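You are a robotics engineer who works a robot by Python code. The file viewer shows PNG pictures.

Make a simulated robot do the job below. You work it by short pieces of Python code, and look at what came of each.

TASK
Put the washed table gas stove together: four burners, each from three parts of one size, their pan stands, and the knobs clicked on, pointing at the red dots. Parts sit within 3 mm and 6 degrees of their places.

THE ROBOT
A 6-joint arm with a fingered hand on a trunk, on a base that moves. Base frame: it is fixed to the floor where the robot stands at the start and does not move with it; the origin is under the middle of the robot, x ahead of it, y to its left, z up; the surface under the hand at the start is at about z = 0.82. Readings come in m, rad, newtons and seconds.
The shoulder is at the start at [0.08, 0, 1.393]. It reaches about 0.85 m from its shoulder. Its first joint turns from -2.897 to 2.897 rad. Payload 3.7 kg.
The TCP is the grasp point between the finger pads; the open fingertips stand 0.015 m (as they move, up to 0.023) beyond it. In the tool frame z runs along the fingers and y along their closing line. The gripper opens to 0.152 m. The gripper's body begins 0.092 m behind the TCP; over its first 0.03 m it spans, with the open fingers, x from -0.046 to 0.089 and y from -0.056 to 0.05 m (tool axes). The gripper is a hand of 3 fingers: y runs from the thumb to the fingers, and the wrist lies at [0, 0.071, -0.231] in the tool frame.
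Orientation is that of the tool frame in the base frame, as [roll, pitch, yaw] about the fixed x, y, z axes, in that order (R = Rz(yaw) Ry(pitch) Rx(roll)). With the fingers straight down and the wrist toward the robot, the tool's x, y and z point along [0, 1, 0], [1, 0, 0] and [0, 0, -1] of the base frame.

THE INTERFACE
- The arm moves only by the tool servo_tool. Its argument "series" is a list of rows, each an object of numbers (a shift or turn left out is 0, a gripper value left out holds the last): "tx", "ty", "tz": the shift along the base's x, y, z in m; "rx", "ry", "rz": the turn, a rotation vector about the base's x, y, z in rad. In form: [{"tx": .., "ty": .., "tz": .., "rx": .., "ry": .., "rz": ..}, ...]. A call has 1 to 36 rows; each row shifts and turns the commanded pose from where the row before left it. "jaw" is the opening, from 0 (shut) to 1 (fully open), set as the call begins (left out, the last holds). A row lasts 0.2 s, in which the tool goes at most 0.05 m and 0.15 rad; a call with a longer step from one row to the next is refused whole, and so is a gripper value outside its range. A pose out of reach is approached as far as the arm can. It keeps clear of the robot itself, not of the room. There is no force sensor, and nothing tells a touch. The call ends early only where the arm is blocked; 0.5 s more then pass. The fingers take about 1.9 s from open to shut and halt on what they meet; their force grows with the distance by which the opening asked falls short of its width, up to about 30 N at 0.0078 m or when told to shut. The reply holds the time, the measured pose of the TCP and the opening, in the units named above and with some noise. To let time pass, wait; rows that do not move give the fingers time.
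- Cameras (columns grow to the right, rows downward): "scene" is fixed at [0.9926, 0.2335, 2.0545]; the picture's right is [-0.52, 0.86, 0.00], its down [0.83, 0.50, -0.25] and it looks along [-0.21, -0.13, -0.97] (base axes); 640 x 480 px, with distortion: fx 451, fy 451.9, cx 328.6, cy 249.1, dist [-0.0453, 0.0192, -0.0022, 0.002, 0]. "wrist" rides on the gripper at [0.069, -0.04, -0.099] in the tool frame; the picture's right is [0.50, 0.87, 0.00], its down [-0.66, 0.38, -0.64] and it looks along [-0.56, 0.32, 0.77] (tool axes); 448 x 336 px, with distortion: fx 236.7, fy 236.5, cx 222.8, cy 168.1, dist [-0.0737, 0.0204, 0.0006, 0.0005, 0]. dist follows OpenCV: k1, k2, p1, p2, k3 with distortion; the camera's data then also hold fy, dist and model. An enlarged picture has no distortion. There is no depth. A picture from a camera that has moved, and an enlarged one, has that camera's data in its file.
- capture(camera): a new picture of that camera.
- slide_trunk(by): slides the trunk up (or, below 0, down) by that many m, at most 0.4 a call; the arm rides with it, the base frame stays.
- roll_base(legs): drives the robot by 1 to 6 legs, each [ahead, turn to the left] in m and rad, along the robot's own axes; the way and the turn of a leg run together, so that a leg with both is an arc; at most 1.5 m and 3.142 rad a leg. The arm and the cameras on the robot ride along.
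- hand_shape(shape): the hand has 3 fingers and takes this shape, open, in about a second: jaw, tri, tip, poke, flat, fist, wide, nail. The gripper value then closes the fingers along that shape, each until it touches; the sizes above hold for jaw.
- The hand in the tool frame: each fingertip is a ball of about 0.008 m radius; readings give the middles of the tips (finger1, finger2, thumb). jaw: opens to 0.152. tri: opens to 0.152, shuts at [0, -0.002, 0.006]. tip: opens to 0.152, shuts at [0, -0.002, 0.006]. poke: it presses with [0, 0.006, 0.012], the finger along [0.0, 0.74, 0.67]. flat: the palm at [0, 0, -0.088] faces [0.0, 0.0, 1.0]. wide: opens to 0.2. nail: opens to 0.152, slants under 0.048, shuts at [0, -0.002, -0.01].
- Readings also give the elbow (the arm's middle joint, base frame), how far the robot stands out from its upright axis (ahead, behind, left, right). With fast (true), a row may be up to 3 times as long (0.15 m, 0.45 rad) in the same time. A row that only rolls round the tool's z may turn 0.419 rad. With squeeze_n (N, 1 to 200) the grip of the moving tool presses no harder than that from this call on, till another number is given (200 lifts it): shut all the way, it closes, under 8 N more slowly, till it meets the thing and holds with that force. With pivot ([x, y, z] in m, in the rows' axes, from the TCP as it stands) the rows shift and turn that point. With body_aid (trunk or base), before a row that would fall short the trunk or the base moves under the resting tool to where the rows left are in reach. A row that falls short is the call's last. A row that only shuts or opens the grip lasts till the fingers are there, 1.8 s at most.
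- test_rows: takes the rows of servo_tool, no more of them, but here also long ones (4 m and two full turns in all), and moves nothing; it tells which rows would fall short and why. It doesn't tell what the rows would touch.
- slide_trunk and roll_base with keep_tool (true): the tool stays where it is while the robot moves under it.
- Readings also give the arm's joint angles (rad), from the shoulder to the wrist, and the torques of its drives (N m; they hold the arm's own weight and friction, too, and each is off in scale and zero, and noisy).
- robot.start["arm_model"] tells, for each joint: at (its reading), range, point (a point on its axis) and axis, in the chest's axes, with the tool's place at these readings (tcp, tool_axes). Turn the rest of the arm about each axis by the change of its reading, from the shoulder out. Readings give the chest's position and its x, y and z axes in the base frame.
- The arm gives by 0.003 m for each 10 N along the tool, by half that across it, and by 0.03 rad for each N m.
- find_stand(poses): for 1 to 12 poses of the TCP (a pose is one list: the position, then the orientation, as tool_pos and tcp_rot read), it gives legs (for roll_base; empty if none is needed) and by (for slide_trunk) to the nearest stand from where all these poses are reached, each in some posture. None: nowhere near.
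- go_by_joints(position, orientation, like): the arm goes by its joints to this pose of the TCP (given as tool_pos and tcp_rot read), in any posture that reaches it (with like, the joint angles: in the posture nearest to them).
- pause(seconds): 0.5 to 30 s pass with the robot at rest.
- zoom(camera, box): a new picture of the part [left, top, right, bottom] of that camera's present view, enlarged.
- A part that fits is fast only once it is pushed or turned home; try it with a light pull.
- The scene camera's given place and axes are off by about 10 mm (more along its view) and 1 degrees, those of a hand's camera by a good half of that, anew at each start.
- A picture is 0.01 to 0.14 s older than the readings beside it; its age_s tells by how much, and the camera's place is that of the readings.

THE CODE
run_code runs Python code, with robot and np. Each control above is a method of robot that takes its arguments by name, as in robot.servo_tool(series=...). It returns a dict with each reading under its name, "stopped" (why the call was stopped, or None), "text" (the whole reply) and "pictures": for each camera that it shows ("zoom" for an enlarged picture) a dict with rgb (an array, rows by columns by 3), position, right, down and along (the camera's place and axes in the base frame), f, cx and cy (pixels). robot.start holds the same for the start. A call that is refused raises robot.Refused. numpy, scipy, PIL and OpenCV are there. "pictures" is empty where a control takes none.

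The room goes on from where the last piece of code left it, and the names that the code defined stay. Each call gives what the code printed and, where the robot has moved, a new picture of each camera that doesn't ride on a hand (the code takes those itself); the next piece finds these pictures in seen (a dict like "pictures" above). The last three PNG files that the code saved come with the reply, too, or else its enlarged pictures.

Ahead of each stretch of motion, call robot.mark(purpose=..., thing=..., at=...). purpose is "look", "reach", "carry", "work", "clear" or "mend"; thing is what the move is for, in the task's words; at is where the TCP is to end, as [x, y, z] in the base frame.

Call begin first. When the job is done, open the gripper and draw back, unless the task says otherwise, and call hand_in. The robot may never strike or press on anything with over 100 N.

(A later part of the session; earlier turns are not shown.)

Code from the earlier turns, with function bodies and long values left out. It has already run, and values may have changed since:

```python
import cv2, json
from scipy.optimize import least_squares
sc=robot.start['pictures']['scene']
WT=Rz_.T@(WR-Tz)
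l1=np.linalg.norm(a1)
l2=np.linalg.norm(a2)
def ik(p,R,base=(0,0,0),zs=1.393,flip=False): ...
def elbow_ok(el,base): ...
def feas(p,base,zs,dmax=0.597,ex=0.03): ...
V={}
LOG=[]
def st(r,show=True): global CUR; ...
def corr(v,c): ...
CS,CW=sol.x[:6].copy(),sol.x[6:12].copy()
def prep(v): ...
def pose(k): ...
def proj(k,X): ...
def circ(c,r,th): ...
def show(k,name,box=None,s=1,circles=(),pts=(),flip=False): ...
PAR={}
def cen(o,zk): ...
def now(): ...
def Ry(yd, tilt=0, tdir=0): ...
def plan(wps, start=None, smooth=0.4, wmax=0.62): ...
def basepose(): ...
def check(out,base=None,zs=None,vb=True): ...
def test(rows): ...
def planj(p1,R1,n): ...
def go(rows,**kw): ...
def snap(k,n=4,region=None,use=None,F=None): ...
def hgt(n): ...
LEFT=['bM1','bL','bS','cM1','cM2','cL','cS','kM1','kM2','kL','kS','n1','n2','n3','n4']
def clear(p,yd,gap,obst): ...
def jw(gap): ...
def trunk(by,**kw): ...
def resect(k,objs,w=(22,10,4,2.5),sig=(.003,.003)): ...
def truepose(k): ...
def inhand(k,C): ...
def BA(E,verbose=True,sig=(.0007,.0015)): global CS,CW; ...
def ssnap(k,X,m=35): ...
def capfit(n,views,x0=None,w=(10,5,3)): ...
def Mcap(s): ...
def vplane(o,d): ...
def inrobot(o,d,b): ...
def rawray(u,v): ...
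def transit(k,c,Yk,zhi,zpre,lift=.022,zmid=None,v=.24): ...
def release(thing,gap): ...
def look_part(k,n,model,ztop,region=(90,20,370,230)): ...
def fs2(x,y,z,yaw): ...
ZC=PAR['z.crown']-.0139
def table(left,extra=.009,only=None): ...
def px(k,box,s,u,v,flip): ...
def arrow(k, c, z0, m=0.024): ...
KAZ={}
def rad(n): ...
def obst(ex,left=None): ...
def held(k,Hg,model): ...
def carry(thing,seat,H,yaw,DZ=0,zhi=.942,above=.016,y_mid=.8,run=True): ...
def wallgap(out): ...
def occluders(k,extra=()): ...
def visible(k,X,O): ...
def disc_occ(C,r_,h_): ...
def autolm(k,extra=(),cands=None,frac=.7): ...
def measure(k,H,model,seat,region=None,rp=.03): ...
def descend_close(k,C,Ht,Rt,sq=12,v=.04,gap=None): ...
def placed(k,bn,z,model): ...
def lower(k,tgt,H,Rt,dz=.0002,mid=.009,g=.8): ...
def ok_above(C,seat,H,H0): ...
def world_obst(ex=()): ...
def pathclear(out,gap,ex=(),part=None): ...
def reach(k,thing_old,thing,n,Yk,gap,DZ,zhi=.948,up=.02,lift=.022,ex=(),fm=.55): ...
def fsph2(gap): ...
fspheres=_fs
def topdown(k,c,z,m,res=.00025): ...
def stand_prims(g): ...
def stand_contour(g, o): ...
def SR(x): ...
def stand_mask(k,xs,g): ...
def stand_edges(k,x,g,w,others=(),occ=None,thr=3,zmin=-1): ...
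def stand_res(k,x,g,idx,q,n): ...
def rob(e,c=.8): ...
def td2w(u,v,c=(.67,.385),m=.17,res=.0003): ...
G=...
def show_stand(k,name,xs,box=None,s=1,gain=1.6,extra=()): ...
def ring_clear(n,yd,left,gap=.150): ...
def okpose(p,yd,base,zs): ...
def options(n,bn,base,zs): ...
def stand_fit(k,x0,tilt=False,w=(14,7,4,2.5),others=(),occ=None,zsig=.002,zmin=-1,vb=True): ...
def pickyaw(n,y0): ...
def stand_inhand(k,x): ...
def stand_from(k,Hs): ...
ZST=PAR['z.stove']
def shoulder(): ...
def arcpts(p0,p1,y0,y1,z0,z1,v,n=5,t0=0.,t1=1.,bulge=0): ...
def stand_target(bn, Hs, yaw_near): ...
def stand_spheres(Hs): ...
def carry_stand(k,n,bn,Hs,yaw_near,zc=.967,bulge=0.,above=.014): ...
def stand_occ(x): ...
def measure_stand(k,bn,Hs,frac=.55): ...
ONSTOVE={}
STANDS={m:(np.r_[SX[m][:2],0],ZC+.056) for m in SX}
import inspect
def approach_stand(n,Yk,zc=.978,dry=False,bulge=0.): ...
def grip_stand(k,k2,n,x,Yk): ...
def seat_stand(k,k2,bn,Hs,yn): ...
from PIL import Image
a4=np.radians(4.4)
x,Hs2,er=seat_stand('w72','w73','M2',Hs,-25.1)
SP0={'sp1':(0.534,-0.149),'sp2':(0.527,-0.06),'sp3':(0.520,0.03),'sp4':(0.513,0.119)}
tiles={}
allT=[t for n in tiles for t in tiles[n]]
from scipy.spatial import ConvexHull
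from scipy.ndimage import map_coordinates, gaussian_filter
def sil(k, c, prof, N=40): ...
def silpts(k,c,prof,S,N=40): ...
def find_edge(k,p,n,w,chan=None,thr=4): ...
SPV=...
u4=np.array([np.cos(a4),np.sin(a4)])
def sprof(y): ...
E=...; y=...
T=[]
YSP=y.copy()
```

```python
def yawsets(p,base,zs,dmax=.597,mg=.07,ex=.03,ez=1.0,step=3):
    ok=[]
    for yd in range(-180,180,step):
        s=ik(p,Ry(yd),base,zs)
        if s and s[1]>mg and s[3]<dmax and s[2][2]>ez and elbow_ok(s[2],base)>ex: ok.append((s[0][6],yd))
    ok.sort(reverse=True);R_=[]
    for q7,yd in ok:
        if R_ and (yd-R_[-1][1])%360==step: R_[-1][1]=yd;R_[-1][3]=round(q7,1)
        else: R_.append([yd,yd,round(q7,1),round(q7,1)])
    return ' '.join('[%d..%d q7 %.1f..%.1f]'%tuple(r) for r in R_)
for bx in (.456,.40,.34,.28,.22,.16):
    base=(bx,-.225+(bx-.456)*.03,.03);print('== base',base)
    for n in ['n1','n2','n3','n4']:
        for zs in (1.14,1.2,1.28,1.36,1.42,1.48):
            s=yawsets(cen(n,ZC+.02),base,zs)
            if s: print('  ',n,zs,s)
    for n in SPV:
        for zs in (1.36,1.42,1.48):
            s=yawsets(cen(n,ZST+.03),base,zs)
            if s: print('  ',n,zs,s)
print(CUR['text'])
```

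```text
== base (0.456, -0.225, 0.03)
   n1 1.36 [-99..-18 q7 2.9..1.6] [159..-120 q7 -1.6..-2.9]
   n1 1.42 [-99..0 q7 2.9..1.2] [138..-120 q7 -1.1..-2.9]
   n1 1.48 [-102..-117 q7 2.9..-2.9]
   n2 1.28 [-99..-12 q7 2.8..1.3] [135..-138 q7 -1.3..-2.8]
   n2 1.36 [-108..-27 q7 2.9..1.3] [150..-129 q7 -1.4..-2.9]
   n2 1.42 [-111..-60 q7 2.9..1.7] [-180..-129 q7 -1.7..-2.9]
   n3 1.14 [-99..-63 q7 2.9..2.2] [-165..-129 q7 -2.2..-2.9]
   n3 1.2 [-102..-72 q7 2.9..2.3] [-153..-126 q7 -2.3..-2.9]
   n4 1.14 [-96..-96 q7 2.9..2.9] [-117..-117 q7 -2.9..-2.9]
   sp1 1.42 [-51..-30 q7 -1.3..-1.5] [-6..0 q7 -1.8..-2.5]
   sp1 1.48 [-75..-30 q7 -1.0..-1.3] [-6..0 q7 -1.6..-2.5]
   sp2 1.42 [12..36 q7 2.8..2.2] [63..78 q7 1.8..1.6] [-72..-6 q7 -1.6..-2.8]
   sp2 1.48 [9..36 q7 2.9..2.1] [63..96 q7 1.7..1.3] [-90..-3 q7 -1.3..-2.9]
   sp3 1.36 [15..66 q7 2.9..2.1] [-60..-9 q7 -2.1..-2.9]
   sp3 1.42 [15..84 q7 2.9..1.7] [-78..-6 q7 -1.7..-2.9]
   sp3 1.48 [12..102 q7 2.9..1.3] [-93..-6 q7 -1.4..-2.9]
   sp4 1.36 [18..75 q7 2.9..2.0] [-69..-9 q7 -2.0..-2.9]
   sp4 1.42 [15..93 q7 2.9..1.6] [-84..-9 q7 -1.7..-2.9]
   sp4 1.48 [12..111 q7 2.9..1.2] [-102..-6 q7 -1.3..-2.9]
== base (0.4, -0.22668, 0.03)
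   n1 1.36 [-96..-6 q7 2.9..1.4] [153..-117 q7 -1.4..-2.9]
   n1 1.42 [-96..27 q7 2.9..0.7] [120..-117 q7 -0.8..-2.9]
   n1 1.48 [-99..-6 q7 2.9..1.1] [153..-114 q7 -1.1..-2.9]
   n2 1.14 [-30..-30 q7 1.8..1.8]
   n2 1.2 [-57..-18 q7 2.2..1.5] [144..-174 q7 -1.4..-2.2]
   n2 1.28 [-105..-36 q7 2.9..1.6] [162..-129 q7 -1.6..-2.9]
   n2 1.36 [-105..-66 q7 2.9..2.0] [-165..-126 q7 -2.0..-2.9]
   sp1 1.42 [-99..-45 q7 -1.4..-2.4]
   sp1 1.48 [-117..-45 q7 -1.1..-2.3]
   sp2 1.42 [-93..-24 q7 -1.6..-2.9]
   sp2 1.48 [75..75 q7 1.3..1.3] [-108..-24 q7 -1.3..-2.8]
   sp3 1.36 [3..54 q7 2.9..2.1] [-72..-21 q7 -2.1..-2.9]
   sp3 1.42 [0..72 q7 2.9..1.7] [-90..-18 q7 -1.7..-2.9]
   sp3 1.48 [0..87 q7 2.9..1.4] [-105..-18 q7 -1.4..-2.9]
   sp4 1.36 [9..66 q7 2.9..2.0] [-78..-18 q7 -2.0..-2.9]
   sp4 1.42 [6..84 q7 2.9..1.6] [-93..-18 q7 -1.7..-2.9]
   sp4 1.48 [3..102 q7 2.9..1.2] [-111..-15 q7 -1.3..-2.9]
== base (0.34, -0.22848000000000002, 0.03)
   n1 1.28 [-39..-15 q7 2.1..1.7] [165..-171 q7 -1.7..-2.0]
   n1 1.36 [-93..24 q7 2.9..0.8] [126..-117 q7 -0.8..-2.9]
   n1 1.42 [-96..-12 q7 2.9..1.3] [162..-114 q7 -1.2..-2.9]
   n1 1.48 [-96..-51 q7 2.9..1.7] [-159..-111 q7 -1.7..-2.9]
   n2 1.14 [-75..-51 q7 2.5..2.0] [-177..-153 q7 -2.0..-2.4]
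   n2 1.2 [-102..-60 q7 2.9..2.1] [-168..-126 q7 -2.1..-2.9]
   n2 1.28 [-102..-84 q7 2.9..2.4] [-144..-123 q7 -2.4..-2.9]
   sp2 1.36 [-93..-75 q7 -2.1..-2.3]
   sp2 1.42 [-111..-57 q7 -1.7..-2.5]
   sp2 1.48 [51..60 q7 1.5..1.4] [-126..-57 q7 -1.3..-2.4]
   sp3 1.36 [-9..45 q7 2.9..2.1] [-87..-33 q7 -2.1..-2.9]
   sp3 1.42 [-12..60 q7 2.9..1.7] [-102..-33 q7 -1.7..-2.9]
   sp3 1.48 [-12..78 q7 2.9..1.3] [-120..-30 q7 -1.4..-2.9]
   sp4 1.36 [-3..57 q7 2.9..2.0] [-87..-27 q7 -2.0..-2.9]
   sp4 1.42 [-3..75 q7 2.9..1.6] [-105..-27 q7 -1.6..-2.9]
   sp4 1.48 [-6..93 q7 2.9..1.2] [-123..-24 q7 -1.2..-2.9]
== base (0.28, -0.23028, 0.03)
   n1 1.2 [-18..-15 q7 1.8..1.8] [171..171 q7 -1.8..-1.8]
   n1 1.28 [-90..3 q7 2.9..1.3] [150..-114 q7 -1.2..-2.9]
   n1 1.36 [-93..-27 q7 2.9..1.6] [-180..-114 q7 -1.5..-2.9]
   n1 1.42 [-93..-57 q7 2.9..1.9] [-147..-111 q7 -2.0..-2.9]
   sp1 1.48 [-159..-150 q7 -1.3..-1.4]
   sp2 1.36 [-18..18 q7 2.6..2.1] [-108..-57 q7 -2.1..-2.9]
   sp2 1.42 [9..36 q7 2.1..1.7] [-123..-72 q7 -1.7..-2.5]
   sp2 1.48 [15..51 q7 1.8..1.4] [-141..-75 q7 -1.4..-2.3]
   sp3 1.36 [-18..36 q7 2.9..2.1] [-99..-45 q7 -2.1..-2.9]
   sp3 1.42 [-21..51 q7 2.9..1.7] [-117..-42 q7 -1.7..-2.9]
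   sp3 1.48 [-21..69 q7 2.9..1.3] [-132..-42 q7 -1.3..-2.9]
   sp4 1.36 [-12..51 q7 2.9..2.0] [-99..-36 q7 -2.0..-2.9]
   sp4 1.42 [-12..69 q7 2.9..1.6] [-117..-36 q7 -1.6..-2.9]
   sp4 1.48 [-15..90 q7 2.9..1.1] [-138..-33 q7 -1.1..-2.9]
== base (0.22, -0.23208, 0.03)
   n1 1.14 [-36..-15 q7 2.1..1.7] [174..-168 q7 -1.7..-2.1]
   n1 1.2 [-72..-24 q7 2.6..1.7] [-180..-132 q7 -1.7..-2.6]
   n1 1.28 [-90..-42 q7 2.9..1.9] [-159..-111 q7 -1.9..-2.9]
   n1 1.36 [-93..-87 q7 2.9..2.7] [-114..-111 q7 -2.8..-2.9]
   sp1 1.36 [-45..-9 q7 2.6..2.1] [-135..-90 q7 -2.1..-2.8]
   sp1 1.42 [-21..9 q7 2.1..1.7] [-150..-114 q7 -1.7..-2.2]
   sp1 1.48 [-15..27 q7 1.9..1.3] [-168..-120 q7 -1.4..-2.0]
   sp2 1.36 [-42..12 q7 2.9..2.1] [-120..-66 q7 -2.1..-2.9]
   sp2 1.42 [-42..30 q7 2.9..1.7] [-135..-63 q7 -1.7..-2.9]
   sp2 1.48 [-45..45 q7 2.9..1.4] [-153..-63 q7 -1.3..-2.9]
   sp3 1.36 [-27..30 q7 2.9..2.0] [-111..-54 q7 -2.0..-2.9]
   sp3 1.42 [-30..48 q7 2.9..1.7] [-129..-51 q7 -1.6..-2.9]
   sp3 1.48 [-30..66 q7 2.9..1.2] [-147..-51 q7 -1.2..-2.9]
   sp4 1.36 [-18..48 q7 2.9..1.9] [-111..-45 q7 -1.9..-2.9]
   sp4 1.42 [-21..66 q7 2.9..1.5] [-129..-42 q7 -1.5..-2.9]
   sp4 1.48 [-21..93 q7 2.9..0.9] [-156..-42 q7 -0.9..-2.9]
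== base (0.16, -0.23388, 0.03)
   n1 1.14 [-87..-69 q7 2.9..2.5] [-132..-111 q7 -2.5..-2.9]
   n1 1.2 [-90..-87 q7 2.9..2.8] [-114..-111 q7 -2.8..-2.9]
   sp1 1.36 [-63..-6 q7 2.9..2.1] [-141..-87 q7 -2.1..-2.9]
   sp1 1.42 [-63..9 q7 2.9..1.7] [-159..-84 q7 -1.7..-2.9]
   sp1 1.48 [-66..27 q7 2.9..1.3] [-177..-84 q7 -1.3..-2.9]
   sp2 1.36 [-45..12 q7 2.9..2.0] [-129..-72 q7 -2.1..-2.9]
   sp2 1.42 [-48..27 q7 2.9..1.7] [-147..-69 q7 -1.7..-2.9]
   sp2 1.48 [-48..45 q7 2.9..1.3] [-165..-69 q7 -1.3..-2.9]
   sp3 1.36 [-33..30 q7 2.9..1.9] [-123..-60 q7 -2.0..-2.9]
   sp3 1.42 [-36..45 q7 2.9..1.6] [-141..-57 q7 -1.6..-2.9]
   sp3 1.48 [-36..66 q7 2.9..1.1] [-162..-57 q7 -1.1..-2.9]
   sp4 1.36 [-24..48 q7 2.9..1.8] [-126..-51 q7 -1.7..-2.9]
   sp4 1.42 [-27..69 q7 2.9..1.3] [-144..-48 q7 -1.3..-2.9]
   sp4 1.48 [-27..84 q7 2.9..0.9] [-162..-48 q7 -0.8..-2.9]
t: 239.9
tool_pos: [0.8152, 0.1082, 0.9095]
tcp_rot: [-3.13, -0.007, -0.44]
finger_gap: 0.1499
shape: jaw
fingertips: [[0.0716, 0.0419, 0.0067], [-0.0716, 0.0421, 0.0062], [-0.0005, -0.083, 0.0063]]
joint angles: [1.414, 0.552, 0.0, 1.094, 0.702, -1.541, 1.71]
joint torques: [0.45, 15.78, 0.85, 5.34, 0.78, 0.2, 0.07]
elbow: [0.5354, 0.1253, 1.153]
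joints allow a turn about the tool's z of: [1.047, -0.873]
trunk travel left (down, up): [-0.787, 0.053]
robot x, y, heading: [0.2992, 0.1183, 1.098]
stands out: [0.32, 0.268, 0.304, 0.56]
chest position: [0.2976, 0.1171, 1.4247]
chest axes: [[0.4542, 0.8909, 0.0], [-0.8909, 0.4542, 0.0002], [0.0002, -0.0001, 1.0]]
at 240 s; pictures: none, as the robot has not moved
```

```python
bs=[]
for r in LOG:
    b=tuple(np.round(r['robot x, y, heading'],2))
    if not bs or np.abs(np.array(b)-bs[-1]).max()>.03: bs.append(b)
print([tuple(map(float,b)) for b in bs])
for u,w in ((285,25),(317,23),(100,22),(500,92),(535,262)): print(u,w,(lambda o,Rc:(lambda d:o+d*(-o[2]/d[2]))(Rc@np.array([(u-328.6)/451,(w-249.1)/451,1])))(*corr(sc,CS)))
BX=np.round(np.r_[.456,np.arange(.43,-.03,-.03)],3);ZS=[1.14,1.17,1.2,1.24,1.28,1.32,1.36,1.40,1.44,1.475]
def lineb(bx): return (bx,-.225+(bx-.456)*.03,.03)
def okk(p,yd,bx,zs,mg=.07,dmax=.597):
    s=ik(p,Ry(yd),lineb(bx),zs)
    return s if s and s[1]>mg and s[3]<dmax and s[2][2]>1.0 and elbow_ok(s[2],lineb(bx))>.04 else None
TAB={}
for n in ['n1','n2','n3','n4']:
    for yd in range(-180,180,3):
        pk=[(bx,zs,s[0][6]) for bx in BX for zs in ZS for s in [okk(cen(n,ZC+.02),yd,bx,zs)] if s]
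        if not pk: continue
        for sp in SPV:
            pl=[(bx,zs,s[0][6]) for bx in BX for zs in ZS[5:] for s in [okk(cen(sp,ZST+.02),yd+4.4-KAZ[n],bx,zs,.1,.59)] if s and okk(cen(sp,ZST+.045),yd+4.4-KAZ[n],bx,zs,.05)]
            for a in pk:
                for b in pl:
                    c=abs(a[0]-b[0])+abs(a[1]-b[1])*.7+.1*(a[0]!=b[0])+.05*(a[1]!=b[1])
                    key=(n,sp,'A' if a[2]>0 else 'B','A' if b[2]>0 else 'B')
                    if key not in TAB or c<TAB[key][0]: TAB[key]=(round(c,2),yd,tuple(np.round(a,2).tolist()),tuple(np.round(b,2).tolist()))
for k in sorted(TAB): print(k,TAB[k])
```

```text
[(-0.0, 0.0, -0.53), (0.39, -0.23, -0.54), (0.41, -0.23, 0.32), (0.46, -0.23, 0.03), (0.3, 0.12, 1.1)]
285 25 [-0.4374 -0.8984  0.    ]
317 23 [-0.5386 -0.756   0.    ]
100 22 [ 0.0674 -1.7709  0.    ]
500 92 [-0.667   0.2845  0.    ]
535 262 [0.0734 0.8199 0.    ]
('n1', 'sp1', 'A', 'A') (0.31, 27, (0.37, 1.4, 0.75), (0.16, 1.4, 2.9))
('n1', 'sp1', 'A', 'B') (0.0, -39, (0.37, 1.48, 1.57), (0.37, 1.48, -1.23))
('n1', 'sp1', 'B', 'A') (0.31, 114, (0.46, 1.48, -0.65), (0.25, 1.48, 1.37))
('n1', 'sp1', 'B', 'B') (0.0, 84, (0.46, 1.48, -0.2), (0.46, 1.48, -1.61))
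('n1', 'sp2', 'A', 'A') (0.34, 69, (0.46, 1.48, 0.02), (0.22, 1.48, 2.34))
('n1', 'sp2', 'A', 'B') (0.0, -24, (0.37, 1.48, 1.31), (0.37, 1.48, -1.36))
('n1', 'sp2', 'B', 'A') (0.0, -180, (0.46, 1.48, -1.6), (0.46, 1.48, 1.34))
('n1', 'sp2', 'B', 'B') (0.0, 72, (0.46, 1.48, -0.02), (0.46, 1.48, -2.37))
('n1', 'sp3', 'A', 'A') (0.28, 69, (0.46, 1.48, 0.02), (0.28, 1.48, 2.85))
('n1', 'sp3', 'A', 'B') (0.0, -12, (0.4, 1.48, 1.18), (0.4, 1.48, -1.4))
('n1', 'sp3', 'B', 'A') (0.0, -180, (0.46, 1.48, -1.6), (0.46, 1.48, 1.48))
('n1', 'sp3', 'B', 'B') (0.0, 72, (0.46, 1.48, -0.02), (0.46, 1.48, -2.55))
('n1', 'sp4', 'A', 'A') (0.34, 69, (0.46, 1.48, 0.02), (0.22, 1.48, 2.88))
('n1', 'sp4', 'A', 'B') (0.0, -24, (0.37, 1.48, 1.31), (0.37, 1.48, -1.27))
('n1', 'sp4', 'B', 'A') (0.0, -180, (0.46, 1.44, -1.69), (0.46, 1.44, 1.61))
('n1', 'sp4', 'B', 'B') (0.0, 72, (0.46, 1.48, -0.02), (0.46, 1.48, -2.6))
('n2', 'sp1', 'A', 'A') (0.37, -27, (0.46, 1.36, 1.35), (0.19, 1.36, 2.87))
('n2', 'sp1', 'A', 'B') (0.11, -45, (0.43, 1.36, 1.62), (0.43, 1.44, -1.26))
('n2', 'sp1', 'B', 'B') (0.34, -126, (0.43, 1.44, -2.85), (0.19, 1.44, -1.61))
('n2', 'sp2', 'A', 'A') (0.47, -12, (0.46, 1.32, 1.21), (0.19, 1.4, 2.88))
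('n2', 'sp2', 'A', 'B') (0.08, -27, (0.46, 1.36, 1.35), (0.46, 1.4, -1.82))
('n2', 'sp2', 'B', 'B') (0.41, -123, (0.4, 1.4, -2.92), (0.19, 1.48, -1.35))
('n2', 'sp3', 'A', 'A') (0.55, -12, (0.46, 1.32, 1.21), (0.01, 1.32, 2.89))
('n2', 'sp3', 'A', 'B') (0.08, -12, (0.46, 1.32, 1.21), (0.46, 1.36, -2.29))
('n2', 'sp3', 'B', 'B') (0.43, -126, (0.43, 1.44, -2.85), (0.1, 1.44, -1.25))
('n2', 'sp4', 'A', 'B') (0.0, -33, (0.46, 1.36, 1.46), (0.46, 1.36, -2.04))
('n2', 'sp4', 'B', 'A') (0.16, 138, (0.46, 1.32, -1.28), (0.46, 1.48, 1.29))
('n2', 'sp4', 'B', 'B') (0.4, -123, (0.4, 1.4, -2.92), (0.1, 1.4, -1.15))
('n3', 'sp1', 'A', 'B') (0.52, -72, (0.46, 1.2, 2.29), (0.25, 1.44, -1.6))
('n3', 'sp2', 'A', 'B') (0.57, -66, (0.46, 1.17, 2.21), (0.25, 1.48, -1.38))
('n3', 'sp3', 'A', 'B') (0.62, -63, (0.46, 1.14, 2.2), (0.22, 1.48, -1.31))
('n3', 'sp4', 'A', 'B') (0.6, -66, (0.46, 1.17, 2.21), (0.22, 1.48, -1.08))
at 240 s; pictures: none, as the robot has not moved
```

```python
print(G)
def stand_cloud(x):
    P=[]
    for a in np.arange(0,2*np.pi,.03): P.append([.065*np.cos(a),.065*np.sin(a),.0283,.0035])
    for a in np.arange(4)*np.pi/2:
        for zz in np.arange(0,.05,.002): P.append([.065*np.cos(a),.065*np.sin(a),zz,.004])
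        for rr in np.arange(.02,.0675,.002): P.append([rr*np.cos(a),rr*np.sin(a),.0505,.0052])
    P=np.array(P);return np.c_[x[:3]+P[:,:3]@SR(x).T,P[:,3]]
SC=np.vstack([stand_cloud(ONSTOVE[m]) for m in ONSTOVE])
def fclear(p,R,gap,C=None):
    C=SC if C is None else C
    S=fspheres(gap);S=np.vstack([S,(S[1:]+S[:-1])/2]);L_=np.array([[r_*np.cos(a),r_*np.sin(a),z_,q_] for a in np.radians([30,150,270]) for r_,z_,q_ in S])
    X=p+L_[:,:3]@R.T;return (np.linalg.norm(X[:,None]-C[None,:,:3],axis=-1)-L_[:,3:4]-C[None,:,3]).min()
print('yaw mod 120:',list(range(0,120,10)))
for sp in SPV: print(sp,[round(1000*fclear(cen(sp,ZST+.021),Ry(yd),.046)) for yd in range(0,120,10)])
print('rel yaw limits at spindle height')
for zs in (1.40,1.44,1.475):
    for dist in (.28,.32,.36,.40,.44,.48):
        print(zs,dist,yawsets(np.array([.08+dist,0,ZST+.04]),(0,0,0),zs,mg=.06,step=2))
print(l1,l2,WT)
```

```text
{'R': 0.0648481320368839, 'rw': 0.0033750685620074156, 'zr': 0.028319356745306976, 'rl': 0.003927581487971017, 'bw': 0.0028328435960285597, 'zt': 0.053844388239931915, 'zb': 0.044881574043711715, 'ri': 0.01822767530704684, 'ro': 0.06883871195493932}
yaw mod 120: [0, 10, 20, 30, 40, 50, 60, 70, 80, 90, 100, 110]
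sp1 [18, 9, 3, 3, 1, -1, 1, 4, 9, 16, 23, 28]
sp2 [7, 6, 4, 2, 7, 15, 24, 34, 30, 22, 16, 11]
sp3 [32, 22, 13, 5, 1, 4, 5, 7, 10, 16, 22, 30]
sp4 [3, 0, -1, 0, 2, 3, 10, 19, 28, 22, 14, 7]
rel yaw limits at spindle height
1.4 0.28 [-80..-14 q7 2.9..1.9] [-166..-100 q7 -1.9..-2.9]
1.4 0.32 [-80..-12 q7 2.9..1.9] [-168..-100 q7 -1.9..-2.9]
1.4 0.36 [-78..-6 q7 2.9..1.8] [-174..-102 q7 -1.8..-2.9]
1.4 0.4 [-78..-2 q7 2.9..1.7] [-178..-102 q7 -1.7..-2.9]
1.4 0.44 [-78..6 q7 2.9..1.5] [174..-102 q7 -1.5..-2.9]
1.4 0.48 [-80..20 q7 2.9..1.2] [160..-100 q7 -1.2..-2.9]
1.44 0.28 [-80..-4 q7 2.9..1.7] [-176..-100 q7 -1.7..-2.9]
1.44 0.32 [-80..0 q7 2.9..1.6] [-180..-100 q7 -1.6..-2.9]
1.44 0.36 [-80..4 q7 2.9..1.5] [176..-100 q7 -1.5..-2.9]
1.44 0.4 [-80..10 q7 2.9..1.4] [170..-100 q7 -1.4..-2.9]
1.44 0.44 [-80..20 q7 2.9..1.2] [160..-100 q7 -1.2..-2.9]
1.44 0.48 [-80..30 q7 2.9..1.0] [150..-100 q7 -1.0..-2.9]
1.475 0.28 [-72..6 q7 2.7..1.4] [174..-108 q7 -1.4..-2.7]
1.475 0.32 [-80..10 q7 2.9..1.4] [170..-98 q7 -1.4..-2.9]
1.475 0.36 [-80..16 q7 2.9..1.3] [164..-100 q7 -1.3..-2.9]
1.475 0.4 [-80..24 q7 2.9..1.1] [156..-100 q7 -1.1..-2.9]
1.475 0.44 [-80..54 q7 2.9..0.6] [126..-100 q7 -0.6..-2.9]
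1.475 0.48 [-82..12 q7 2.9..1.2] [168..-98 q7 -1.2..-2.9]
0.3431198624387694 0.2640464747834973 [ 0.0001  0.0706 -0.2306]
at 240 s; pictures: none, as the robot has not moved
```

```python
HD=-.42;FAR=np.array([.454,-.228])
def lineb(s): return (FAR[0]-s*np.cos(HD),FAR[1]-s*np.sin(HD),HD)
def info(p,yd,s,zs):
    r=ik(p,Ry(yd),lineb(s),zs)
    if r is None: return None
    return 's %.2f zs %.3f yaw %d: mg %.2f d %.3f q6 %.2f q7 %.2f elbow z %.2f ahead %.2f'%(s,zs,yd,r[1],r[3],r[0][5],r[0][6],r[2][2],elbow_ok(r[2],lineb(s)))
for n,cases in {'n1':[(.03,1.425),(.05,1.425),(.07,1.425),(.1,1.39)],'n2':[(0,1.28),(0,1.31),(0,1.34),(0,1.37)],'n3':[(0,1.15),(0,1.18),(0,1.21),(0,1.25)],'n4':[(0,1.10),(0,1.12),(0,1.14),(0,1.16)]}.items():
    for s,zs in cases: print(n,s,zs,yawsets(cen(n,ZC+.02),lineb(s),zs,step=2,dmax=.599),'| +30mm',yawsets(cen(n,ZC+.05),lineb(s),zs,step=2,dmax=.599))
for sp,cases in {'sp2':[(.32,1.425),(.36,1.425),(.40,1.425)],'sp4':[(.36,1.34),(.40,1.34),(.44,1.34),(.44,1.38),(.22,1.475),(.3,1.475)],'sp3':[(.3,1.34),(.36,1.34),(.22,1.475),(.26,1.475),(.3,1.475),(.3,1.44)],'sp1':[(.44,1.475),(.46,1.475),(.48,1.475),(.50,1.475)]}.items():
    for s,zs in cases: print(sp,s,zs,yawsets(cen(sp,ZST+.02),lineb(s),zs,step=2,ez=.95),'| +22mm',yawsets(cen(sp,ZST+.042),lineb(s),zs,step=2,ez=.95,mg=.05))
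```

```text
n1 0.03 1.425 [-96..18 q7 2.9..1.0] [134..-114 q7 -1.0..-2.9] | +30mm [-94..4 q7 2.9..1.2] [148..-114 q7 -1.3..-2.9]
n1 0.05 1.425 [-96..30 q7 2.9..0.7] [120..-114 q7 -0.7..-2.9] | +30mm [-94..8 q7 2.9..1.2] [142..-114 q7 -1.1..-2.9]
n1 0.07 1.425 [-96..30 q7 2.9..0.7] [120..-114 q7 -0.7..-2.9] | +30mm [-96..16 q7 2.9..1.0] [134..-116 q7 -1.0..-2.9]
n1 0.1 1.39 [-96..22 q7 2.9..0.8] [126..-116 q7 -0.8..-2.9] | +30mm [-96..10 q7 2.9..1.1] [138..-116 q7 -1.1..-2.9]
n2 0 1.28 [-80..-14 q7 2.5..1.5] [144..-148 q7 -1.4..-2.5] | +30mm [-102..-24 q7 2.9..1.7] [154..-128 q7 -1.7..-2.9]
n2 0 1.31 [-104..8 q7 2.9..1.0] [122..-126 q7 -1.0..-2.9] | +30mm [-102..-14 q7 2.9..1.5] [144..-126 q7 -1.4..-2.9]
n2 0 1.34 [-104..-4 q7 2.9..1.1] [136..-126 q7 -1.1..-2.9] | +30mm [-104..8 q7 2.9..1.0] [122..-126 q7 -1.0..-2.9]
n2 0 1.37 [-104..-18 q7 2.9..1.3] [150..-124 q7 -1.3..-2.9] | +30mm [-104..-4 q7 2.9..1.1] [136..-126 q7 -1.1..-2.9]
n3 0 1.15 [-94..-54 q7 2.9..2.1] [-166..-126 q7 -2.1..-2.8] | +30mm [-96..-50 q7 2.9..2.1] [-170..-122 q7 -2.0..-2.9]
n3 0 1.18 [-98..-58 q7 2.9..2.1] [-162..-122 q7 -2.1..-2.9] | +30mm [-98..-54 q7 2.9..2.1] [-166..-122 q7 -2.1..-2.9]
n3 0 1.21 [-98..-64 q7 2.9..2.2] [-156..-120 q7 -2.2..-2.9] | +30mm [-98..-58 q7 2.9..2.1] [-162..-122 q7 -2.1..-2.9]
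n3 0 1.25 [-100..-76 q7 2.9..2.4] [-144..-120 q7 -2.4..-2.9] | +30mm [-98..-66 q7 2.9..2.2] [-154..-120 q7 -2.2..-2.9]
n4 0 1.1 [-92..-80 q7 2.9..2.7] [-128..-116 q7 -2.7..-2.9] | +30mm [-92..-78 q7 2.9..2.7] [-128..-116 q7 -2.7..-2.9]
n4 0 1.12 [-92..-82 q7 2.9..2.7] [-126..-114 q7 -2.7..-2.9] | +30mm [-92..-78 q7 2.9..2.6] [-128..-116 q7 -2.7..-2.9]
n4 0 1.14 [-92..-84 q7 2.9..2.7] [-122..-114 q7 -2.7..-2.9] | +30mm [-92..-80 q7 2.9..2.7] [-126..-114 q7 -2.7..-2.9]
n4 0 1.16 [-92..-92 q7 2.9..2.9] [-116..-114 q7 -2.9..-2.9] | +30mm [-92..-82 q7 2.9..2.7] [-124..-114 q7 -2.7..-2.9]
sp2 0.32 1.425 [-66..12 q7 2.9..1.6] [-164..-86 q7 -1.6..-2.9] | +22mm [-66..8 q7 2.9..1.7] [-160..-86 q7 -1.7..-2.9]
sp2 0.36 1.425 [-70..10 q7 2.9..1.6] [-172..-90 q7 -1.6..-2.9] | +22mm [-70..6 q7 2.9..1.7] [-168..-90 q7 -1.7..-2.9]
sp2 0.4 1.425 [-74..12 q7 2.9..1.5] [-180..-94 q7 -1.5..-2.9] | +22mm [-74..8 q7 2.9..1.6] [-176..-94 q7 -1.6..-2.9]
sp4 0.36 1.34 [-40..22 q7 2.9..2.0] [-130..-66 q7 -2.0..-2.9] | +22mm [-40..18 q7 2.9..2.1] [-126..-66 q7 -2.1..-2.9]
sp4 0.4 1.34 [-46..20 q7 2.9..1.9] [-138..-72 q7 -1.9..-2.9] | +22mm [-46..18 q7 2.9..2.0] [-134..-70 q7 -2.0..-2.9]
sp4 0.44 1.34 [-50..20 q7 2.9..1.8] [-146..-76 q7 -1.8..-2.9] | +22mm [-50..18 q7 2.9..1.9] [-142..-74 q7 -1.9..-2.9]
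sp4 0.44 1.38 [-50..32 q7 2.9..1.6] [-158..-74 q7 -1.6..-2.9] | +22mm [-52..28 q7 2.9..1.7] [-154..-74 q7 -1.7..-2.9]
sp4 0.22 1.475 [-24..76 q7 2.9..1.2] [-142..-42 q7 -1.2..-2.9] | +22mm [-24..70 q7 2.9..1.3] [-136..-42 q7 -1.3..-2.9]
sp4 0.3 1.475 [-36..68 q7 2.9..1.1] [-158..-54 q7 -1.1..-2.9] | +22mm [-36..62 q7 2.9..1.3] [-152..-54 q7 -1.3..-2.9]
sp3 0.3 1.34 [-44..8 q7 2.9..2.1] [-124..-70 q7 -2.1..-2.9] | +22mm [-46..4 q7 2.9..2.2] [-118..-70 q7 -2.3..-2.9]
sp3 0.36 1.34 [-52..4 q7 2.9..2.1] [-136..-78 q7 -2.1..-2.9] | +22mm [-54..0 q7 2.9..2.2] [-132..-78 q7 -2.2..-2.9]
sp3 0.22 1.475 [-36..58 q7 2.9..1.3] [-146..-52 q7 -1.3..-2.9] | +22mm [-36..52 q7 2.9..1.4] [-140..-52 q7 -1.4..-2.9]
sp3 0.26 1.475 [-42..52 q7 2.9..1.3] [-154..-60 q7 -1.3..-2.9] | +22mm [-42..46 q7 2.9..1.4] [-150..-60 q7 -1.4..-2.9]
sp3 0.3 1.475 [-48..48 q7 2.9..1.3] [-162..-66 q7 -1.3..-2.9] | +22mm [-50..42 q7 2.9..1.4] [-158..-66 q7 -1.4..-2.9]
sp3 0.3 1.44 [-48..36 q7 2.9..1.5] [-152..-68 q7 -1.5..-2.9] | +22mm [-48..32 q7 2.9..1.6] [-148..-68 q7 -1.6..-2.9]
sp1 0.44 1.475 [-90..34 q7 2.9..0.8] [128..-108 q7 -0.8..-2.9] | +22mm [-90..20 q7 2.9..1.0] [142..-108 q7 -1.0..-2.9]
sp1 0.46 1.475 [-90..34 q7 2.9..0.7] [126..-110 q7 -0.7..-2.9] | +22mm [-92..32 q7 2.9..0.8] [128..-108 q7 -0.8..-3.0]
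sp1 0.48 1.475 [-92..12 q7 2.9..1.0] [146..-110 q7 -1.0..-2.9] | +22mm [-92..28 q7 2.9..0.8] [132..-110 q7 -0.8..-2.9]
sp1 0.5 1.475 [-92..-6 q7 2.9..1.2] [164..-110 q7 -1.2..-2.9] | +22mm [-92..8 q7 2.9..1.1] [150..-110 q7 -1.1..-2.9]
at 240 s; pictures: none, as the robot has not moved
```

```python
b0,zs=basepose();print(b0,zs)
def to_line(b0):
    d=np.array([np.cos(b0[2]),np.sin(b0[2])]);e=np.array([np.cos(HD),np.sin(HD)])
    a=np.linalg.solve(np.c_[d,e],FAR-np.array(b0[:2]));return a
a=to_line(b0);print('first leg',a[0],'s at join',a[1])
p,R=now();pl=np.r_[p[:2]+[.0,-.0],.982];J_=np.array(b0[:2])+a[0]*np.array([np.cos(b0[2]),np.sin(b0[2])])
print(ik(pl,Ry(-25),b0,zs))
pr=pl+np.r_[J_-b0[:2],0];print(pr)
for h in np.linspace(b0[2],HD,6):
    s=ik(pr,Ry(-25),(J_[0],J_[1],h),zs);print(round(h,2),s[0].round(2),round(s[1],2),round(s[3],3),s[2].round(2))
for s_ in np.linspace(a[1],.075,4):
    s=ik(pr,Ry(-25),lineb(s_),zs);print(round(s_,2),s[0].round(2),round(s[1],2),round(s[3],3),s[2].round(2))
ssnap('s15',cen('n1',ZC+.02),m=20);ssnap('s16',cen('n2',ZC+.02),m=20);ssnap('s17',cen('n3',ZC+.02),m=20);ssnap('s18',cen('n4',ZC+.02),m=20)
T=[]
for k,n in zip(['s15','s16','s17','s18'],['n1','n2','n3','n4']):
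    try: print(n,arrow(k,cen(n,0),ZC),cen(n,0),KAZ[n])
    except Exception as e: print(n,e)
    T.append(topdown(k,cen(n,0),ZC+.0273,.035,.0002))
Image.fromarray(np.hstack(T)).save('a.png')
```

```text
(0.2976, 0.1171, 1.0993224017387506) 1.4247
first leg -0.25166658832234273 s at join 0.296473789951238
(array([ 1.4077,  0.5822,  0.    ,  1.3263,  0.7047, -1.7483,  1.886 ]), 0.25883507549336526, array([0.5408, 0.1223, 1.159 ]), 0.5207231100820792)
[ 0.7026 -0.1163  0.982 ]
1.1 [ 1.41  0.58  0.    1.33  0.7  -1.75  1.89] 0.26 0.521 [ 0.43 -0.1   1.16]
0.8 [ 1.09  0.51  0.    1.45  0.71 -1.78  1.94] 0.23 0.5 [ 0.43 -0.11  1.14]
0.49 [ 0.75  0.45  0.    1.55  0.71 -1.79  1.99] 0.21 0.483 [ 0.43 -0.12  1.13]
0.19 [ 0.4   0.42  0.    1.62  0.7  -1.79  2.04] 0.22 0.471 [ 0.43 -0.13  1.13]
-0.12 [ 0.04  0.4   0.    1.64  0.68 -1.76  2.08] 0.25 0.466 [ 0.43 -0.14  1.12]
-0.42 [-0.32  0.41  0.    1.62  0.66 -1.72  2.12] 0.28 0.469 [ 0.42 -0.16  1.13]
0.3 [-0.32  0.41  0.    1.62  0.66 -1.72  2.12] 0.28 0.469 [ 0.42 -0.16  1.13]
0.22 [-0.39  0.23  0.    1.92  0.65 -1.77  2.23] 0.23 0.409 [ 0.43 -0.17  1.1 ]
0.15 [-0.49  0.05  0.    2.16  0.61 -1.78  2.34] 0.23 0.353 [ 0.44 -0.2   1.09]
0.08 [-0.65 -0.13  0.    2.35  0.54 -1.72  2.46] 0.21 0.306 [ 0.45 -0.23  1.08]
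n1 (array([ 0.8815, -0.3458]), 94.73206377663901, 5128) [ 0.8814 -0.3459  0.    ] 94.50280252850533
n2 (array([ 0.9893, -0.4722]), 36.21191315278646, 5267) [ 0.9893 -0.4724  0.    ] 36.48216100639857
n3 (array([ 1.1192, -0.4728]), 82.12446078551557, 5293) [ 1.1192 -0.4728  0.    ] 82.5489165282243
n4 (array([ 1.171 , -0.4127]), 116.93832515841001, 5220) [ 1.1709 -0.4128  0.    ] 116.81760105612409
at 240 s; pictures: a.png
```

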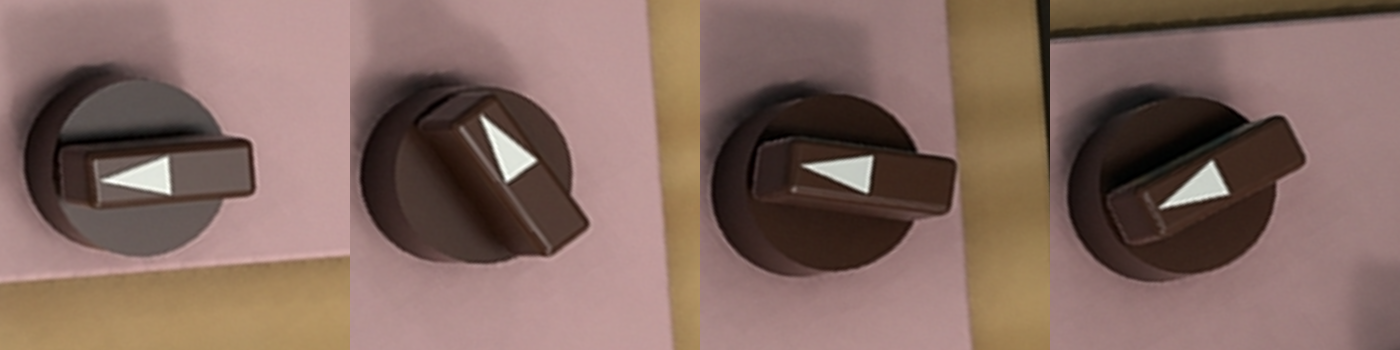

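```python
p,R=now()
robot.mark(purpose='clear',thing='pan stand',at=[float(p[0]),float(p[1]),.982])
rows,out=plan([(np.r_[p[:2],.982],Ry(-25),.13)],smooth=.3);go(rows)
robot.mark(purpose='reach',thing='knob',at=[float(a_) for a_ in cen('n1',ZC+.0192)])
a=to_line(basepose()[0])
r=st(robot.roll_base(legs=[[float(a[0]),0]]))
if not r['stopped']:
    r=st(robot.roll_base(legs=[[0,float(HD-basepose()[0][2])]],keep_tool=True))
print(basepose(),now()[0],r['text'])
```

```text
t 241.3 tcp [0.8153 0.1081 0.9835] rpy [-179.59    0.04  -24.84] read [0.8161, 0.1082, 0.9816] gap 0.1504 chest z 1.4247 q [1.412, 0.574, 0.0, 1.33, 0.712, -1.745, 1.88] stopped None
t 243.7 pos [0.7002, -0.1213, 0.9815] rot [-179.56   -0.11  -25.04] gap 0.1504 base [0.1817, -0.1108, 1.101] chest z 1.426 q [1.412, 0.576, 0.0, 1.326, 0.712, -1.745, 1.878] stopped None
t 256.4 pos [0.7003, -0.1138, 0.9817] rot [-179.91   -0.11  -25.04] gap 0.1504 base [0.1837, -0.1092, -0.411] chest z 1.4272 q [-0.319, 0.403, 0.0, 1.63, 0.661, -1.717, 2.119] stopped None
((0.1817, -0.1079, -0.41228446888832343), 1.4272) [ 0.7016 -0.1139  0.9816] t: 256.4
tool_pos: [0.7003, -0.1138, 0.9817]
tcp_rot: [-3.14, -0.002, -0.437]
finger_gap: 0.1504
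shape: jaw
fingertips: [[0.0716, 0.0419, 0.0067], [-0.0716, 0.0421, 0.0062], [-0.0005, -0.083, 0.0063]]
joint angles: [-0.319, 0.403, 0.0, 1.63, 0.661, -1.717, 2.119]
joint torques: [0.18, 14.27, 0.78, 4.97, 0.57, 0.39, 0.12]
elbow: [0.42, -0.1565, 1.1281]
trunk travel left (down, up): [-0.787, 0.053]
robot x, y, heading: [0.1837, -0.1092, -0.411]
stands out: [0.573, 0.268, 0.304, 0.304]
chest position: [0.1817, -0.1079, 1.4272]
chest axes: [[0.9162, -0.4007, -0.0001], [0.4007, 0.9162, -0.0001], [0.0001, 0.0001, 1.0]]
at 256 s; pictures: scene
```

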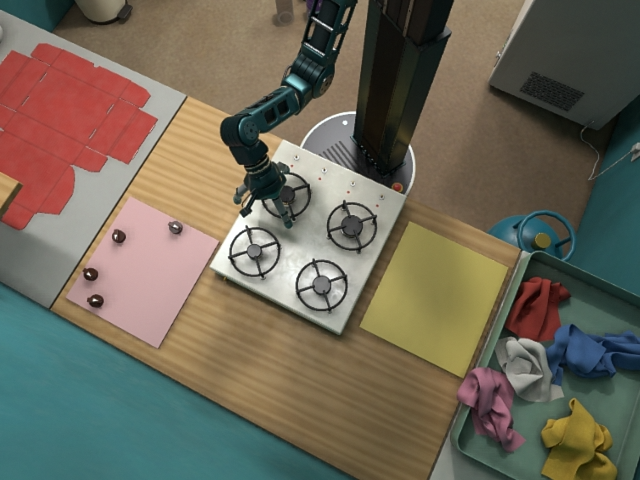

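```python
snap('w74',use=set())
b,zs=basepose();HD=b[2];FAR=np.array([.454,b[1]+(.454-b[0])*np.tan(HD)]);print(FAR)
def s_now():
    b,_=basepose();return (FAR-np.array(b[:2]))@np.array([np.cos(HD),np.sin(HD)])
r=st(robot.roll_base(legs=[[float(s_now()-.075),0]]));print(basepose(),s_now())
ZG=ZC+.0192
Yk=20;tp=cen('n1',ZG);p,R=now()
wps=[(np.r_[p[:2]+.45*(tp[:2]-p[:2]),.955],Ry(-12),.18),(np.r_[p[:2]+.9*(tp[:2]-p[:2]),.905],Ry(6),.16),(tp+[0,0,.04],Ry(14),.12),(tp+[0,0,.022],Ry(19),.08)]
rows,out=plan(wps,smooth=.4);check(out);test(rows);print(pathclear(out,.1,ex=('n1',)),pathclear(out[:5],.15,ex=('n1',)),pathclear(out,.064))
for a_,b_ in out: print(a_,np.degrees(np.arctan2(b_[1,0],b_[0,0])).round(1),ik(a_,b_,*basepose())[1].round(2))
```

```text
[ 0.454 -0.227]
t 258.5 pos [0.9062, -0.2049, 0.9804] rot [-179.79    0.06  -24.81] gap 0.1504 base [0.3913, -0.1998, -0.411] chest z 1.4251 q [-0.319, 0.403, 0.0, 1.63, 0.661, -1.717, 2.119] stopped None
((0.3897, -0.198, -0.41295443329795695), 1.4251) 0.07052870891227259
rows 9 unreach [] min margin 0.05 dmax 0.579 elbow zmin 1.126 elbow ahead min 0.240 max dq 0.20 q end [-0.0213  0.6023  0.      0.8484  0.5358 -1.908   0.9085]
TEST every row is in reach
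fingertips at the last pose, as now bent (base frame): [[0.96, -0.361, 0.862], [0.824, -0.408, 0.861], [0.851, -0.266, 0.861]]
(0.0508, 'stS') (0.0413, 'stove') (0.0136, 'n1')
[ 0.909  -0.2061  0.981 ] -24.9 0.29
[ 0.9074 -0.2143  0.9776] -23.3 0.27
[ 0.9028 -0.2375  0.968 ] -18.5 0.22
[ 0.897  -0.2669  0.9535] -11.9 0.15
[ 0.8919 -0.2926  0.9362] -5.2 0.1
[ 0.8873 -0.316   0.9174] 1.6 0.07
[ 0.8837 -0.3345  0.8994] 8.3 0.05
[ 0.8819 -0.3437  0.8827] 14.3 0.06
[ 0.8814 -0.3459  0.8711] 17.9 0.09
[ 0.8814 -0.3459  0.8671] 19.0 0.1
at 259 s; pictures: scene, 1510_zoom.png, 1511_zoom.png, 1512_zoom.png
```

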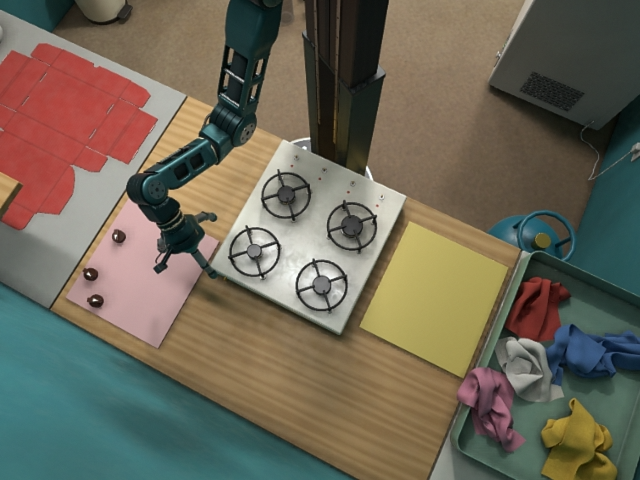

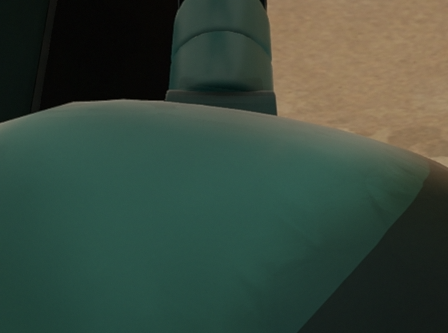

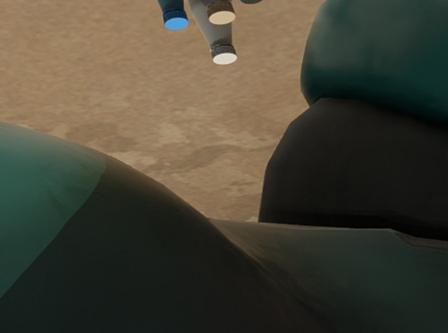

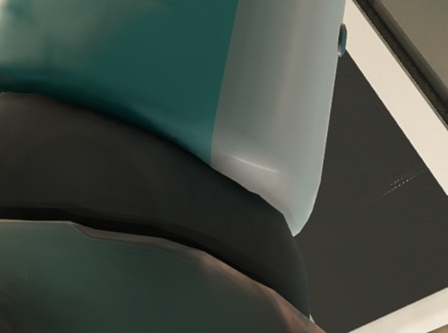

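```python
wps=[(np.r_[p[:2]+.45*(tp[:2]-p[:2]),.955],Ry(-13),.18),(np.r_[p[:2]+.9*(tp[:2]-p[:2]),.905],Ry(3),.16),(tp+[0,0,.04],Ry(12),.12),(tp+[0,0,.022],Ry(19),.08)]
rows,out=plan(wps,smooth=.4);check(out)
robot.mark(purpose='reach',thing='knob',at=[float(a_) for a_ in tp]);go(rows,jaw=jw(.058))
snap('w75',6,region=(130,40,320,200),use=set())
print(arrow('w75',cen('n1',0),ZC));show('w75','a.png',s=1,circles=[(cen('n1',ZC),.018),(cen('n1',ZC+.013),.018)])
```

```text
rows 9 unreach [] min margin 0.07 dmax 0.579 elbow zmin 1.126 elbow ahead min 0.240 max dq 0.19 q end [-0.0213  0.6023  0.      0.8484  0.5358 -1.908   0.9085]
t 260.8 tcp [ 0.879  -0.3463  0.8685] rpy [-179.99   -0.06   19.08] read [0.8785, -0.3451, 0.8683] gap 0.0585 chest z 1.4259 q [-0.021, 0.595, 0.0, 0.86, 0.538, -1.913, 0.908] stopped None
(array([ 0.8812, -0.3467]), 94.70723733951426, 5149)
at 261 s; pictures: scene, a.png
```

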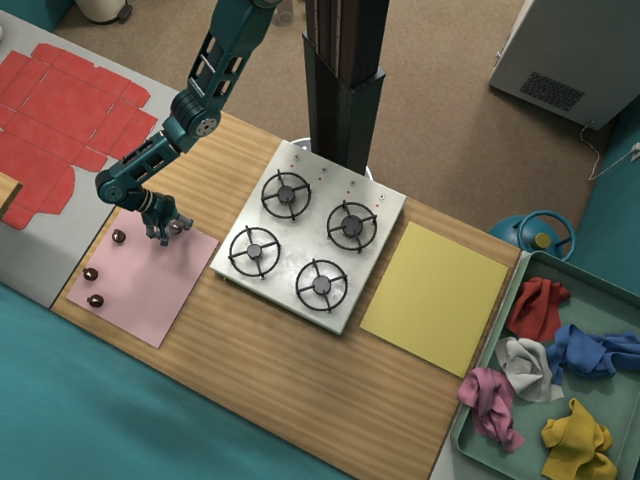

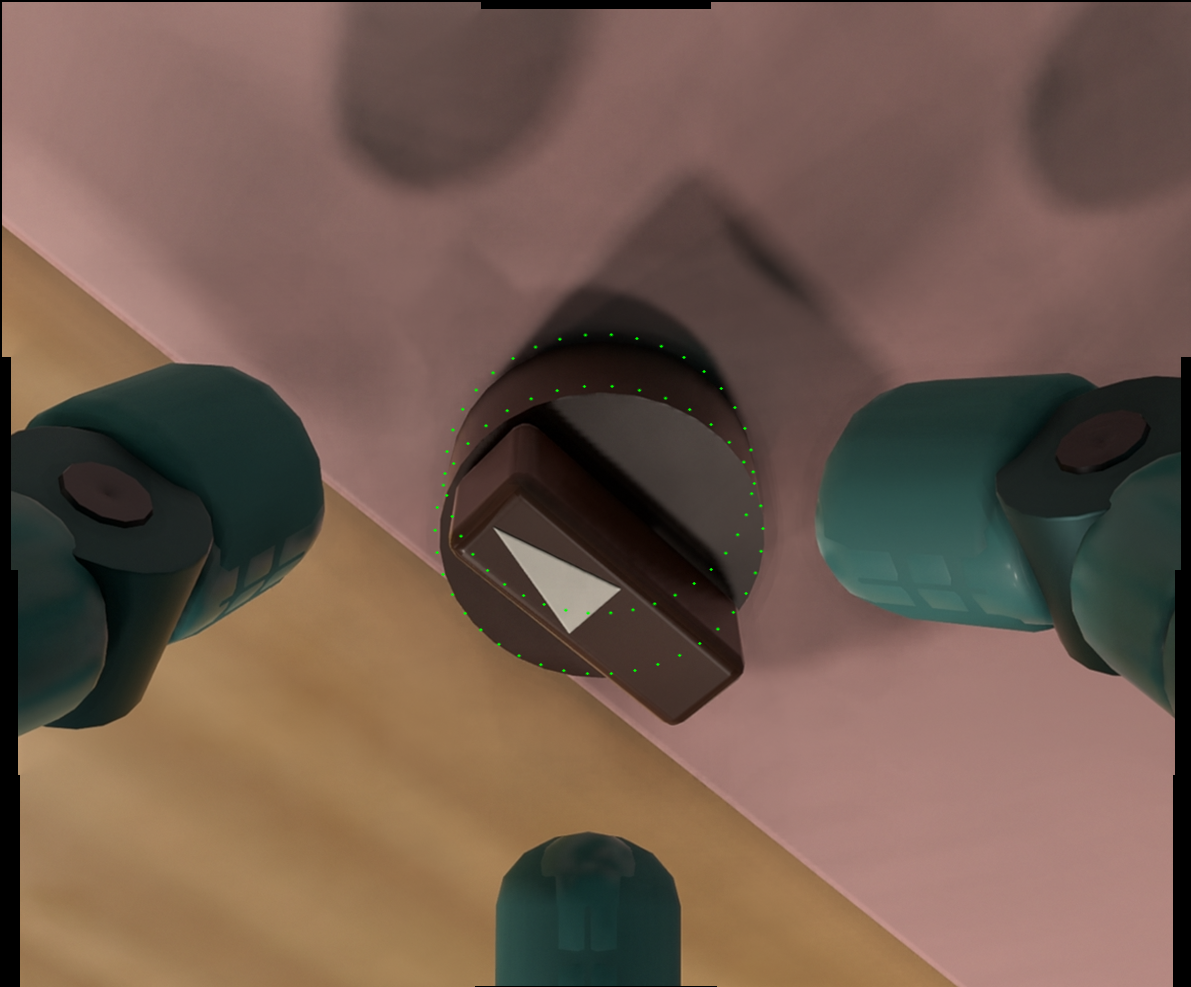

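```python
KG=dict(rb=.018,rt=.018,h=.013,za=.0273,xb=.0008,xt=.0154,hw=.0039)
def kwire(g):
    th=np.arange(72)*np.pi/36;c,s=np.cos(th),np.sin(th);z0=0*th
    P=[np.c_[g['rb']*c,g['rb']*s,z0],np.c_[g['rt']*c,g['rt']*s,z0+g['h']]];T=[np.c_[-s,c,z0]]*2;L=[z0,z0+1]
    A=np.array([[g['xt'],0,g['za']],[g['xb'],g['hw'],g['za']],[g['xb'],-g['hw'],g['za']]])
    for i,n_ in enumerate((14,8,14)):
        t=np.linspace(.14,.86,n_)[:,None];d=A[(i+1)%3]-A[i];P.append(A[i]+t*d);T.append(np.tile(d/np.linalg.norm(d),(n_,1)));L.append(np.full(n_,2))
    return np.vstack(P),np.vstack(T),np.concatenate(L)
def kvis(k,x,g,occ):
    P,T,L=kwire(g);Rk=SR(x);ol=Rk.T@(pose(k)[0]-x[:3]);ok=np.ones(len(P),bool)
    d=ol-P;nr=P[:,:2]/np.linalg.norm(P[:,:2],axis=1)[:,None]
    ok&=~((L==0)&((nr*d[:,:2]).sum(1)/np.linalg.norm(d,axis=1)<.08))
    for zz in np.arange(.0135,.0275,.001):
        Q=P+d*((zz-P[:,2])/d[:,2])[:,None];ok&=~((L<2)&(abs(Q[:,0])<.0178)&(abs(Q[:,1])<.0068))
    if occ: ok&=visible(k,x[:3]+P@Rk.T,occ)
    return ok
def kedges(k,x,g,w,occ):
    P,T,L=kwire(g);Rk=SR(x);idx=np.where(kvis(k,x,g,occ))[0];X=x[:3]+P[idx]@Rk.T
    p=proj(k,X);t=proj(k,X+1e-4*T[idx]@Rk.T)-p;n=np.c_[t[:,1],-t[:,0]];n/=np.linalg.norm(n,axis=1)[:,None]
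    q,ok=find_edge(k,p,n,w,thr=2.5);return idx[ok],q[ok],n[ok]
def kres(k,x,g,idx,q,n): return ((proj(k,x[:3]+kwire(g)[0][idx]@SR(x).T)-q)*n).sum(1)
def knob_fit(k,x0,tilt=False,w=(12,6,3,2.5),zsig=.001,tsig=.02,occ=None):
    x=np.array(x0,float);occ=occluders(k) if occ is None and k[0]=='w' else occ
    for ww in w:
        e=kedges(k,x,KG,ww,occ)
        x=least_squares(lambda y:np.r_[rob(kres(k,y,KG,*e),.8 if ww<5 else 4),(y[2]-x0[2])/zsig,(y[4:]-x0[4:])/(tsig if tilt else 1e-5)],x,x_scale=[.001]*3+[.02]*3,max_nfev=20).x
    e_=kres(k,x,KG,*e);print(' knob',x[:3].round(5).tolist(),'ang',np.degrees(x[3:]).round(2),'n',len(e_),'mad %.2f inl %.2f'%(np.median(abs(e_)),np.mean(abs(e_)<1.3)));return x
def show_knob(k,name,x,m=.04,extra=None,size=800):
    c=proj(k,x[:3]+[0,0,.012]);mm=V[k]['f']*m/np.linalg.norm(x[:3]-pose(k)[0]);P=kwire(KG)[0][kvis(k,x,KG,None)];X=x[:3]+P@SR(x).T
    x0,y0=max(int(c[0]-mm),0),max(int(c[1]-mm),0);im=V[k]['rgb'][y0:int(c[1]+mm),x0:int(c[0]+mm)];s=size/(2*mm)
    im=(255*(cv2.resize(im,None,fx=s,fy=s,interpolation=cv2.INTER_CUBIC)/255.)**.75).astype(np.uint8)
    for pts,col in ((X,(0,255,0)),(extra,(255,0,255))):
        if pts is None: continue
        for q in (proj(k,pts)-[x0,y0]+.5)*s-.5: cv2.circle(im,(int(q[0]*16),int(q[1]*16)),16,col,-1,cv2.LINE_AA,4)
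    Image.fromarray(im).save(name)
KX={n:np.r_[cen(n,ZC),np.radians(KAZ[n]),0,0] for n in LEFT}
views=[('w75','n1'),('s15','n1'),('s16','n2'),('s17','n3'),('s18','n4')]
XS=[knob_fit(k,KX[n],zsig=1e-5,w=(12,6,3) if k[0]=='w' else (4,2.5)) for k,n in views]
keys=list(KG)
for it in range(3):
    E=[kedges(k,x,KG,3 if k[0]=='w' else 2,occluders(k) if k[0]=='w' else None) for (k,n),x in zip(views,XS)]
    def un(y): return dict(zip(keys,y[:7])),[np.r_[y[7+4*i:11+4*i],0,0] for i in range(5)]
    def rs(y):
        g,xs=un(y);return np.concatenate([rob(kres(k,x,g,*e),.6) for (k,n),x,e in zip(views,xs,E)]+[[(x[2]-ZC)/(.001 if i==0 else .00002) for i,x in enumerate(xs)]])
    y=least_squares(rs,np.r_[[KG[q] for q in keys],np.concatenate([x[:4] for x in XS])],x_scale=.001).x;KG,XS=un(y)
print({q:round(v*1000,2) for q,v in KG.items()});print([(x[:3].round(4).tolist(),round(np.degrees(x[3]),2)) for x in XS])
x=knob_fit('w75',XS[0]);show_knob('w75','a.png',x,.03)
```

```text
 knob [0.88122, -0.34678, 0.82586] ang [94.59  0.   -0.  ] n 94 mad 0.60 inl 0.69
 knob [0.88163, -0.34568, 0.82586] ang [95.36 -0.   -0.  ] n 114 mad 0.12 inl 0.99
 knob [0.98941, -0.47222, 0.82586] ang [36.53  0.   -0.  ] n 104 mad 0.11 inl 0.99
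 knob [1.11934, -0.47274, 0.82586] ang [83.07 -0.   -0.  ] n 109 mad 0.17 inl 0.99
 knob [1.17113, -0.41272, 0.82586] ang [117.59   0.    -0.  ] n 113 mad 0.16 inl 0.98
{'rb': 17.98, 'rt': 17.94, 'h': 12.83, 'za': 27.21, 'xb': 1.02, 'xt': 15.04, 'hw': 3.8}
[([0.881, -0.3469, 0.8255], 94.78), ([0.8816, -0.3457, 0.8259], 95.37), ([0.9894, -0.4723, 0.8259], 36.45), ([1.1193, -0.4728, 0.8259], 82.99), ([1.1711, -0.4128, 0.8259], 117.49)]
 knob [0.881, -0.34689, 0.82542] ang [94.79  0.    0.  ] n 94 mad 0.14 inl 0.99
at 261 s; pictures: a.png
```

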